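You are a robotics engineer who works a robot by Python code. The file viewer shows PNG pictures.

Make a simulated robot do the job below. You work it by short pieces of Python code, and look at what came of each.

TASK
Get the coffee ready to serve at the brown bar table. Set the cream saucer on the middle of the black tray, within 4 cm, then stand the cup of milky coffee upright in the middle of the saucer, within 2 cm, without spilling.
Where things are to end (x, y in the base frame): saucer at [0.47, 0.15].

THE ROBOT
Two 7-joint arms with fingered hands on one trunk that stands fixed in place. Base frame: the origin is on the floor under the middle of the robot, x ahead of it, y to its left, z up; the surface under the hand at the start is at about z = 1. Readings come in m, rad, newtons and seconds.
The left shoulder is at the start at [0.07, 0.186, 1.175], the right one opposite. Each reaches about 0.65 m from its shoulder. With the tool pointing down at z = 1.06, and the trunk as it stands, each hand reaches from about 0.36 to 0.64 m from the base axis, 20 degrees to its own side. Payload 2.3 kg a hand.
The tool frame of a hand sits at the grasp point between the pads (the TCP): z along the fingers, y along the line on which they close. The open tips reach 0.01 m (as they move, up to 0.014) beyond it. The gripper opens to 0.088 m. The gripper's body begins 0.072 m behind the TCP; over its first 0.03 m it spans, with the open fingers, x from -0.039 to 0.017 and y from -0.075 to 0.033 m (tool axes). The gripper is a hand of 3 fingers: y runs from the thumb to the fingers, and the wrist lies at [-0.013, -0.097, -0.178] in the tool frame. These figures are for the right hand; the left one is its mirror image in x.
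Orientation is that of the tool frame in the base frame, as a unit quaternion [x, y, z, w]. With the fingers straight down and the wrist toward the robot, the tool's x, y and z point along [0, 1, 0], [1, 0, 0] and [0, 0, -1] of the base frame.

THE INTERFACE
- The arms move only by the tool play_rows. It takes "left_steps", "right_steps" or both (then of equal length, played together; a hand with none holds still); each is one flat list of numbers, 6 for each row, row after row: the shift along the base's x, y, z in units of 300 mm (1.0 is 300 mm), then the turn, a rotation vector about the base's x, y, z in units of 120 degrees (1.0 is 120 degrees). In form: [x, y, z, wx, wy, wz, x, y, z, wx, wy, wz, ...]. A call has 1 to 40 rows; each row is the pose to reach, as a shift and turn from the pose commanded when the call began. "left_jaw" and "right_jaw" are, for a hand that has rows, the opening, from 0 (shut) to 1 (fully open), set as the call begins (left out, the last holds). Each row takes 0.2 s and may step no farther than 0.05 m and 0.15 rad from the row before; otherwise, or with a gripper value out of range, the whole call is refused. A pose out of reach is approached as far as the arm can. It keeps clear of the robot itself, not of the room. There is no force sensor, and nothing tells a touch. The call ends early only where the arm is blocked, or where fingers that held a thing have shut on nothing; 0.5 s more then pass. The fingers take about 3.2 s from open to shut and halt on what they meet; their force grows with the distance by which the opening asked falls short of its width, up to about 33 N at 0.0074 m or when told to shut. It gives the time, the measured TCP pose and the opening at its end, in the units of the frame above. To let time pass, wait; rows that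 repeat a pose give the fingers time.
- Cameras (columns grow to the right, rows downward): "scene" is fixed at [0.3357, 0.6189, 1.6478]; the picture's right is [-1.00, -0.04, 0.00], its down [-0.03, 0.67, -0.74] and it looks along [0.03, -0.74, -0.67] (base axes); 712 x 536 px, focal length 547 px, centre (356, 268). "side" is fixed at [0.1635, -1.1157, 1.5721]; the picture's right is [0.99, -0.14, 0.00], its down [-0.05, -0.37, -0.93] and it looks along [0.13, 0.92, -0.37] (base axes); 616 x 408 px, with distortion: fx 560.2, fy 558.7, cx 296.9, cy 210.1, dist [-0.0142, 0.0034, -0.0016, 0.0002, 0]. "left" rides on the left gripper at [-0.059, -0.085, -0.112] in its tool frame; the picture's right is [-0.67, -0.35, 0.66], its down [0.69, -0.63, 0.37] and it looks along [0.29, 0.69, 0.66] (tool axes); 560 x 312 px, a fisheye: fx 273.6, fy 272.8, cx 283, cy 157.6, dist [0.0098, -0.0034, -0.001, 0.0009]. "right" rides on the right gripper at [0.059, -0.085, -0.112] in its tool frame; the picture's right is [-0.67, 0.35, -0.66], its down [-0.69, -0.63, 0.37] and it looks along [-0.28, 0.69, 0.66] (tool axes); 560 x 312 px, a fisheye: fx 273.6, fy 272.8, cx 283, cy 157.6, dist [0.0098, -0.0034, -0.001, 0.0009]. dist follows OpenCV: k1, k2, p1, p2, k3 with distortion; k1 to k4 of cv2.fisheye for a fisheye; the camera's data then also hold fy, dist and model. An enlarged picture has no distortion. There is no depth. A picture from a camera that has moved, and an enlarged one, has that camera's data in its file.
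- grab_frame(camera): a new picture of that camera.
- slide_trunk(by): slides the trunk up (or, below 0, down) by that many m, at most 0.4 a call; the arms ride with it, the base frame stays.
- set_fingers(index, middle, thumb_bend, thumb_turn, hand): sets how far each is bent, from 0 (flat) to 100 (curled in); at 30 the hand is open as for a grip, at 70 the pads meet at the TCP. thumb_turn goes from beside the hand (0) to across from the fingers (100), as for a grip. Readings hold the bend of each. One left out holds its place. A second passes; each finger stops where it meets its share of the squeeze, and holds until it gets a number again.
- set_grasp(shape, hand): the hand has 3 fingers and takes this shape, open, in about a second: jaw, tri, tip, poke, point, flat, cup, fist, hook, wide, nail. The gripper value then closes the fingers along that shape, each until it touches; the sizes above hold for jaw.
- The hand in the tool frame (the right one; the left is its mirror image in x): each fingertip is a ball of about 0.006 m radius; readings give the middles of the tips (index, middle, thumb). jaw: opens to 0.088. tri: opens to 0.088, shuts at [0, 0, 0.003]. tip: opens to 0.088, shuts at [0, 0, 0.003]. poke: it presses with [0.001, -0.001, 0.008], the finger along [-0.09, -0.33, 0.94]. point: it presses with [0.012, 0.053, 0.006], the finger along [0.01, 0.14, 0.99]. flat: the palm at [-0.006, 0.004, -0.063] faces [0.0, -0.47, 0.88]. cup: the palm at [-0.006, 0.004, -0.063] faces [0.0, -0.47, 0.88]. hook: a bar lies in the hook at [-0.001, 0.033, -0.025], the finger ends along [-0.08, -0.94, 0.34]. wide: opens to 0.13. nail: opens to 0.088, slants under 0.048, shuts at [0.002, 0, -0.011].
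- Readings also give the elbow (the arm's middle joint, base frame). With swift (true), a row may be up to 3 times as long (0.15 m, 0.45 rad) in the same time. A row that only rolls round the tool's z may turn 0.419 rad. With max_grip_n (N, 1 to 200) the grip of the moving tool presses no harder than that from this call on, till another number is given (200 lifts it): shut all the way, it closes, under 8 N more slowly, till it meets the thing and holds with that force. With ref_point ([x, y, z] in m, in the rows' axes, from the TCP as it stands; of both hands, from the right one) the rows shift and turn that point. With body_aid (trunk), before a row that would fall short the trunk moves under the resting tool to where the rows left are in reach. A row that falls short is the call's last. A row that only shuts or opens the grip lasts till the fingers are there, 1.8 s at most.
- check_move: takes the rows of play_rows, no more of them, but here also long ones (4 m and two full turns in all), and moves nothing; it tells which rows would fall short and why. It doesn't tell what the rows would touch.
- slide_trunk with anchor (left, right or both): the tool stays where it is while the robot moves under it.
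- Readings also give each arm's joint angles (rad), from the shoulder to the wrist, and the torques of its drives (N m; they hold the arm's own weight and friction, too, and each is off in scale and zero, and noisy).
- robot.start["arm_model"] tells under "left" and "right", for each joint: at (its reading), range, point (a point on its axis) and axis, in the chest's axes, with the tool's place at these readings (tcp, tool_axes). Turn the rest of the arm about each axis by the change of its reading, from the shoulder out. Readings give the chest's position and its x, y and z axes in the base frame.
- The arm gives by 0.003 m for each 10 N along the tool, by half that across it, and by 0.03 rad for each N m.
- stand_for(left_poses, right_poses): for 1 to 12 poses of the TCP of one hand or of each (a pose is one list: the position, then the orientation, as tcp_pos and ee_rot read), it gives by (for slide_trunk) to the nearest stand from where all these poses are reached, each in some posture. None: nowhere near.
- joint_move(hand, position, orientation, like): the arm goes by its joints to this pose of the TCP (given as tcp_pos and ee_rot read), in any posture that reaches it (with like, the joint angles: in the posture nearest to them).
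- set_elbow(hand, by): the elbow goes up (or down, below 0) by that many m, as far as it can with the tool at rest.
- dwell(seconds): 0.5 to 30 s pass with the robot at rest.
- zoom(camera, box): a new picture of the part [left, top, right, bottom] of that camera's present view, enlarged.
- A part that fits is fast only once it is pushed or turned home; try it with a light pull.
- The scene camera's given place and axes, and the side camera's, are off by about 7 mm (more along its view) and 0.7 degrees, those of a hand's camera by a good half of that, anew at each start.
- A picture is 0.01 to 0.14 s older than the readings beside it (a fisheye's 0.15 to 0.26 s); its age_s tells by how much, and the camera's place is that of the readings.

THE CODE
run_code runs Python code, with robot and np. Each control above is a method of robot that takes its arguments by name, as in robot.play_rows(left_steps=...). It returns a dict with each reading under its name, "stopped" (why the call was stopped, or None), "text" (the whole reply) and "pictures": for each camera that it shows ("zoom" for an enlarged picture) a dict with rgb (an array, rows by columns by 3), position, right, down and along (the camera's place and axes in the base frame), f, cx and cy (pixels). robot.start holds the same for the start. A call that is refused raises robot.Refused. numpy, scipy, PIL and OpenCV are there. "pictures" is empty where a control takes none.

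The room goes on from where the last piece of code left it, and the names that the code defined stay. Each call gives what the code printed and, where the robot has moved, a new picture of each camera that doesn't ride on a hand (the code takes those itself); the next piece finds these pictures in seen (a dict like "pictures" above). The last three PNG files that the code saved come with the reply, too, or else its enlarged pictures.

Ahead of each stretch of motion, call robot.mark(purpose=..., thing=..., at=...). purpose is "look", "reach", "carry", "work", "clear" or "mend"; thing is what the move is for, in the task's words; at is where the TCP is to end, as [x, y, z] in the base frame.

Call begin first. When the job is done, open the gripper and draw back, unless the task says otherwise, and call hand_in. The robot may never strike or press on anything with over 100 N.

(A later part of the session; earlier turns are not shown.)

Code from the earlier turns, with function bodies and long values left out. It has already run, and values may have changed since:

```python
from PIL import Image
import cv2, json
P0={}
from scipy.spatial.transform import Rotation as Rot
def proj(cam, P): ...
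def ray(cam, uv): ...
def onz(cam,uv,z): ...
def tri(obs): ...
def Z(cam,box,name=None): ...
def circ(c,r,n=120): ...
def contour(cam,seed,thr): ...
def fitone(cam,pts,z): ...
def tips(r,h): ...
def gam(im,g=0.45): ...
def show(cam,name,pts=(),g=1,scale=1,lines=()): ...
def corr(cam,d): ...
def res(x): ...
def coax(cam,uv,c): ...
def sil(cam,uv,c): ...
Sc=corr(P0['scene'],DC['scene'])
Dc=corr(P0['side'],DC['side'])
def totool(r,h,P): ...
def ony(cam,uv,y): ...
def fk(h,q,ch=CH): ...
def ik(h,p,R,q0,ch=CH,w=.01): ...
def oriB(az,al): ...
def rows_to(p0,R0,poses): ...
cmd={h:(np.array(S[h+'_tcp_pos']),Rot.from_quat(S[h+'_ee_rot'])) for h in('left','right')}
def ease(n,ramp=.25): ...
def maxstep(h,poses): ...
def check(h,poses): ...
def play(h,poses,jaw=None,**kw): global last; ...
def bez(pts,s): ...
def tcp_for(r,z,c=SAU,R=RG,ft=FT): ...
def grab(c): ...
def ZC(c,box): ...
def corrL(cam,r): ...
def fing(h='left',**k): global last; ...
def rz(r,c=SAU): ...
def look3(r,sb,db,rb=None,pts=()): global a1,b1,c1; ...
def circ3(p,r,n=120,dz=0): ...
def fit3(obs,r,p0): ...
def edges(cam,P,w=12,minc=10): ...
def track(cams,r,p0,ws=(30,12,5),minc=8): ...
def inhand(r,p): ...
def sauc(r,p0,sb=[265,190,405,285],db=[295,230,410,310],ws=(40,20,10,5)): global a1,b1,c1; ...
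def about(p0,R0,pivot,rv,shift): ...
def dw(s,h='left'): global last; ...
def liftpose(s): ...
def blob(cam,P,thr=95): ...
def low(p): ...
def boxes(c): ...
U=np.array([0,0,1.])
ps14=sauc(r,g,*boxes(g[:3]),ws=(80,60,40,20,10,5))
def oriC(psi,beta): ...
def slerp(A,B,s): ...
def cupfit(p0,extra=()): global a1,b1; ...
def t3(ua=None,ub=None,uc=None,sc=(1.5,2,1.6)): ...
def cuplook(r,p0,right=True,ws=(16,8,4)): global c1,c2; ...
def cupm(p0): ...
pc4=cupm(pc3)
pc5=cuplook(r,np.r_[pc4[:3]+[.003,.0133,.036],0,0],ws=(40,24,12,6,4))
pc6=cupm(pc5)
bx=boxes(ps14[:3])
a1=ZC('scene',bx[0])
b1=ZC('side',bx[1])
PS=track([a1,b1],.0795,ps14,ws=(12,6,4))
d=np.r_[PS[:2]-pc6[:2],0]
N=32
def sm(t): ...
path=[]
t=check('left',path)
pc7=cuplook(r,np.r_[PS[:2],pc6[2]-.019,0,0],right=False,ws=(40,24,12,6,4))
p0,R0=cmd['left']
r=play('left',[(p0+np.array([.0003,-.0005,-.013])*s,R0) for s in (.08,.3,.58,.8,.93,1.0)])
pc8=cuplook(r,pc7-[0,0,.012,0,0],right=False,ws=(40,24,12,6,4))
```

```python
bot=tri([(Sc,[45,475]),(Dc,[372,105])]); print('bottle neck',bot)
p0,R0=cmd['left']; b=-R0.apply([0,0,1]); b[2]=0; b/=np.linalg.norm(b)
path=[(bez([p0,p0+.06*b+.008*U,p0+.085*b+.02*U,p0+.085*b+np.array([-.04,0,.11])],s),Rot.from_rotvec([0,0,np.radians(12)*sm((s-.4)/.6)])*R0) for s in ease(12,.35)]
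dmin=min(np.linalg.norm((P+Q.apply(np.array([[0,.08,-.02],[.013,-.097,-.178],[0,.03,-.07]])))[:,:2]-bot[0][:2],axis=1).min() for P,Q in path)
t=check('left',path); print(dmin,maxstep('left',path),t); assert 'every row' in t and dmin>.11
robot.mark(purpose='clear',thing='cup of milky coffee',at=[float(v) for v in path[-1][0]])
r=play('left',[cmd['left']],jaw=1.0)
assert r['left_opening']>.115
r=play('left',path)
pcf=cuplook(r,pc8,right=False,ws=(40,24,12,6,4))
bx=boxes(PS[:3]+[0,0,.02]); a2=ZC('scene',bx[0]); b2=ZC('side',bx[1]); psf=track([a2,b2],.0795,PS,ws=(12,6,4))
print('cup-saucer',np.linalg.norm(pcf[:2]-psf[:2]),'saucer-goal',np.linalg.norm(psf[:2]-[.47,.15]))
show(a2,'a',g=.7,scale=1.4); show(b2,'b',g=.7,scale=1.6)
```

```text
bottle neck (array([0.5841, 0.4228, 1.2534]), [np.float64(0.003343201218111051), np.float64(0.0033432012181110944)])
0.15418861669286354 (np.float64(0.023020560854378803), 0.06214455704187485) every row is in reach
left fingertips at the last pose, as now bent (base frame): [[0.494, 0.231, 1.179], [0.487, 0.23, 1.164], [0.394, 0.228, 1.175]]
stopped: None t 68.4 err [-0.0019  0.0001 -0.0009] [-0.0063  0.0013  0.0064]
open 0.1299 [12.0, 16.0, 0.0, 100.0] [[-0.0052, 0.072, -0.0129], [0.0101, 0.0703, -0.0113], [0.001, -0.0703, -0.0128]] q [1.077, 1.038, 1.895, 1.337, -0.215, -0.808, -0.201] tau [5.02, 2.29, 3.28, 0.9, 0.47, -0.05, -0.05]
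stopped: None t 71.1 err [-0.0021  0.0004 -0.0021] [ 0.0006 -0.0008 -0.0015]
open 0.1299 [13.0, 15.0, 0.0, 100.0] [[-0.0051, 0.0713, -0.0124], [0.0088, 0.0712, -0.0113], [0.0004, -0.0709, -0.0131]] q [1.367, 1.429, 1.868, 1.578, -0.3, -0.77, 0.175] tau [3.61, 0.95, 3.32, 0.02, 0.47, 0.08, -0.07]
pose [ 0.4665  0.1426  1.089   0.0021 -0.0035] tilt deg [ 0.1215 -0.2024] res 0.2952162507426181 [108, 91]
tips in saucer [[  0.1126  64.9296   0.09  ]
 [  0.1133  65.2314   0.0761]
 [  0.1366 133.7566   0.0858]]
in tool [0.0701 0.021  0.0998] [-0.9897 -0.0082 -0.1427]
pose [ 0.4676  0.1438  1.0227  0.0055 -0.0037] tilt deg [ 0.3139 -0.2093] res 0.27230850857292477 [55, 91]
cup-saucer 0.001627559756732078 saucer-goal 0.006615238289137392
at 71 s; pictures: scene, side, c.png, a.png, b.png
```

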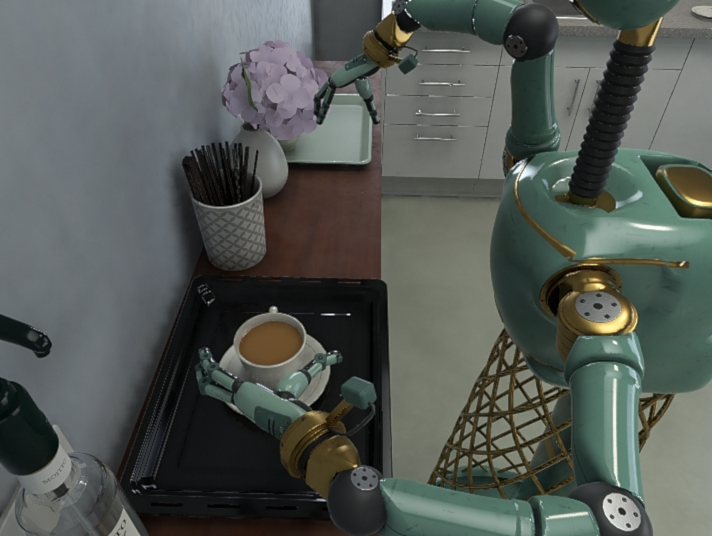

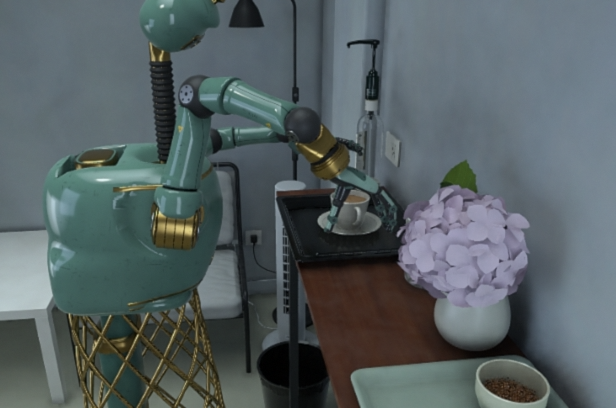

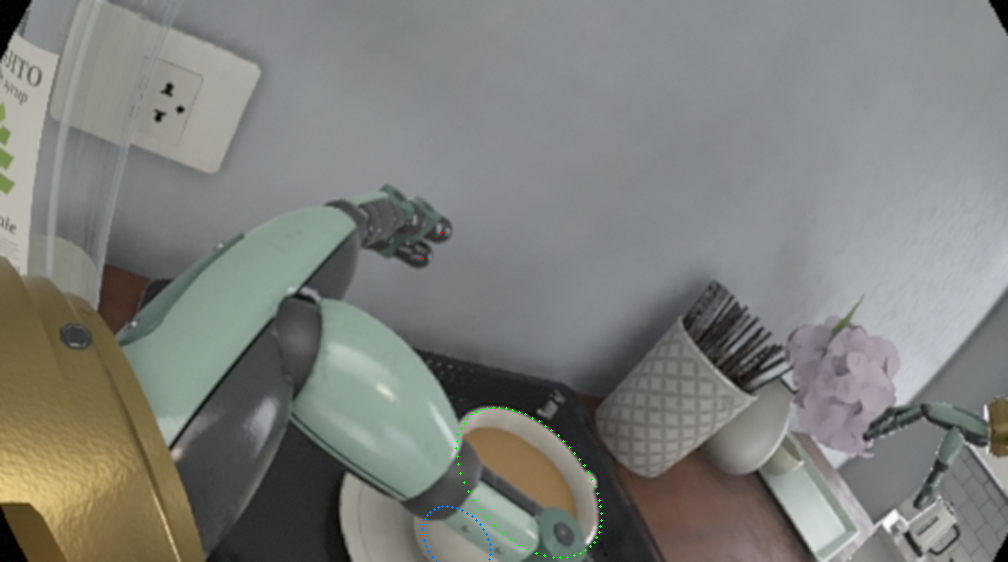

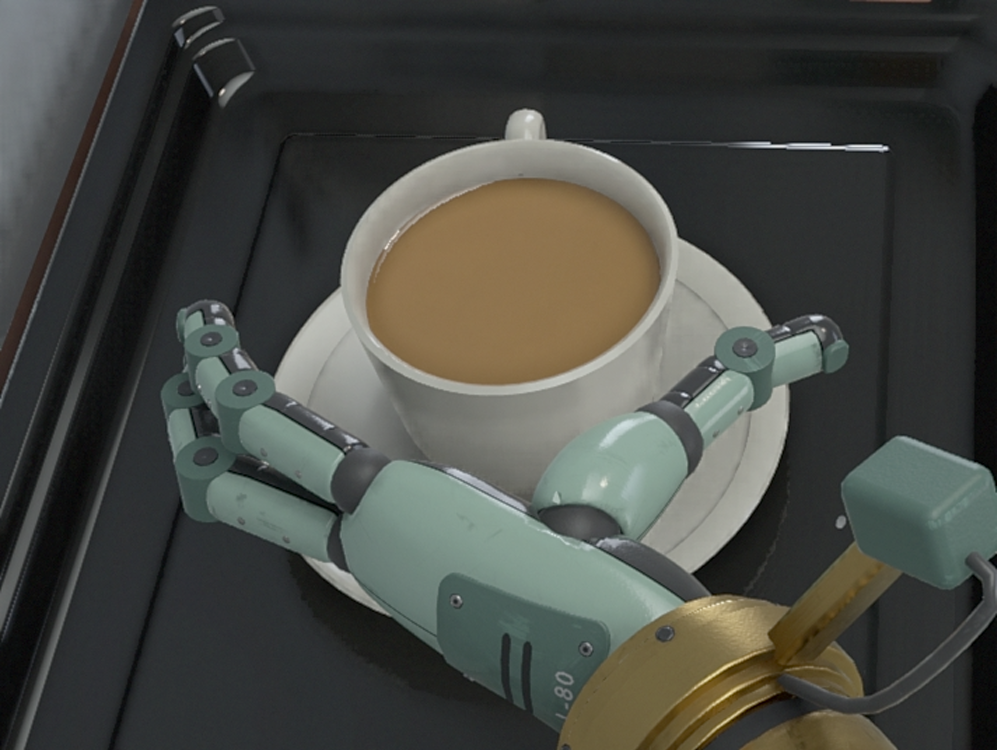

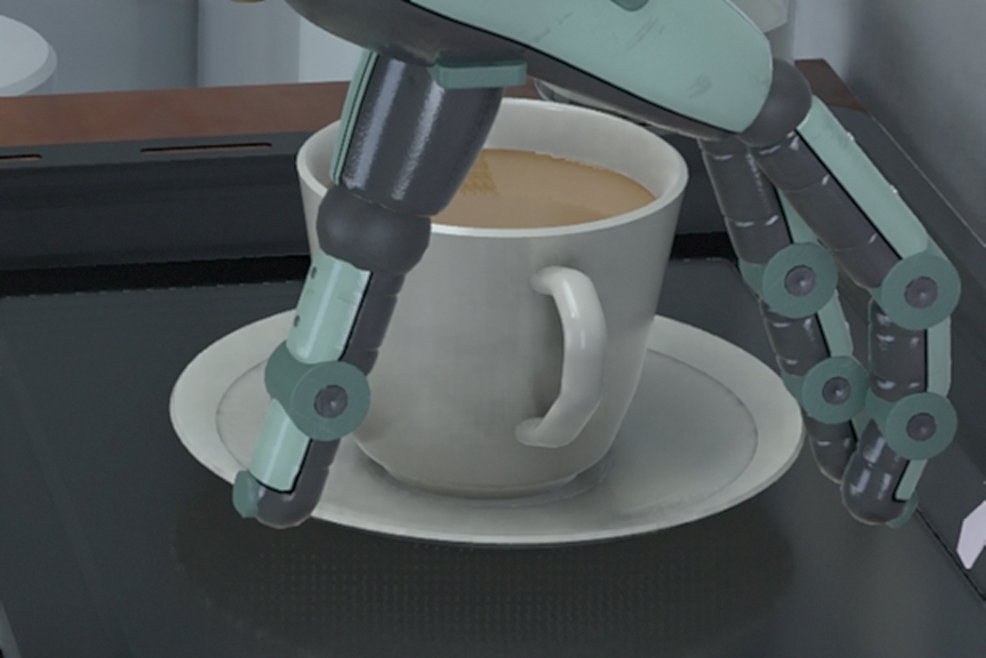

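```python
lv=coax(a2,np.array([[367,300],[380,257],[420,212],[470,187],[525,179],[580,187],[630,212],[658,260]])/1.4,pcf); print('coffee under rim',pcf[2]-lv[0][0],lv,'at start',1.0804-1.0683)
for c,n in(('scene','a'),('side','b')):
    now=grab(c)['rgb']; dif=np.abs(cv2.GaussianBlur(now,(3,3),0).astype(int)-cv2.GaussianBlur(P0[c]['rgb'],(3,3),0))
    Image.fromarray(np.hstack([now,np.clip(dif*4,0,255).astype(np.uint8)])).save(n+'.png')
show(grab('right'),'c',g=.7,scale=2)
```

```text
coffee under rim 0.01128907101812393 (array([1.0777, 0.0422]), np.float64(0.00029991732576571466)) at start 0.0121
at 71 s; pictures: a.png, b.png, c.png
```

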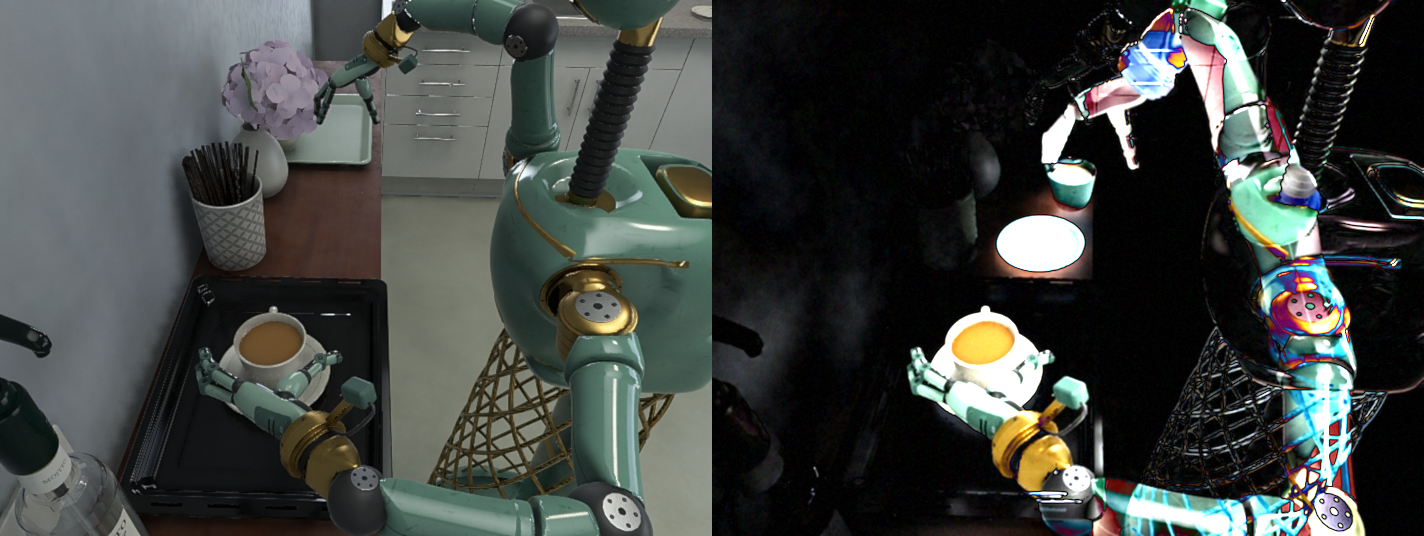

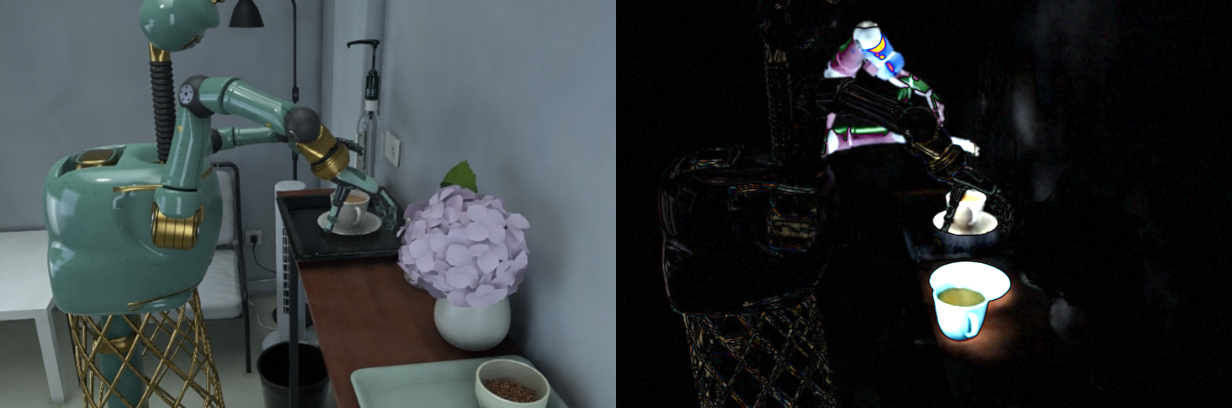

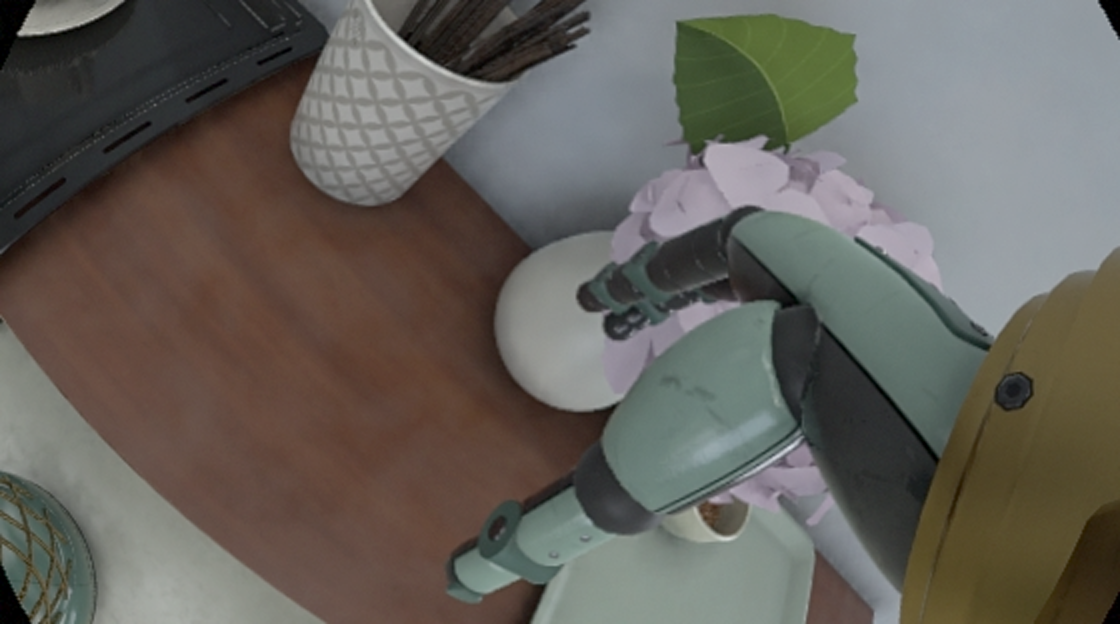

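Request:
hand_in()

```text
Handed in.
```

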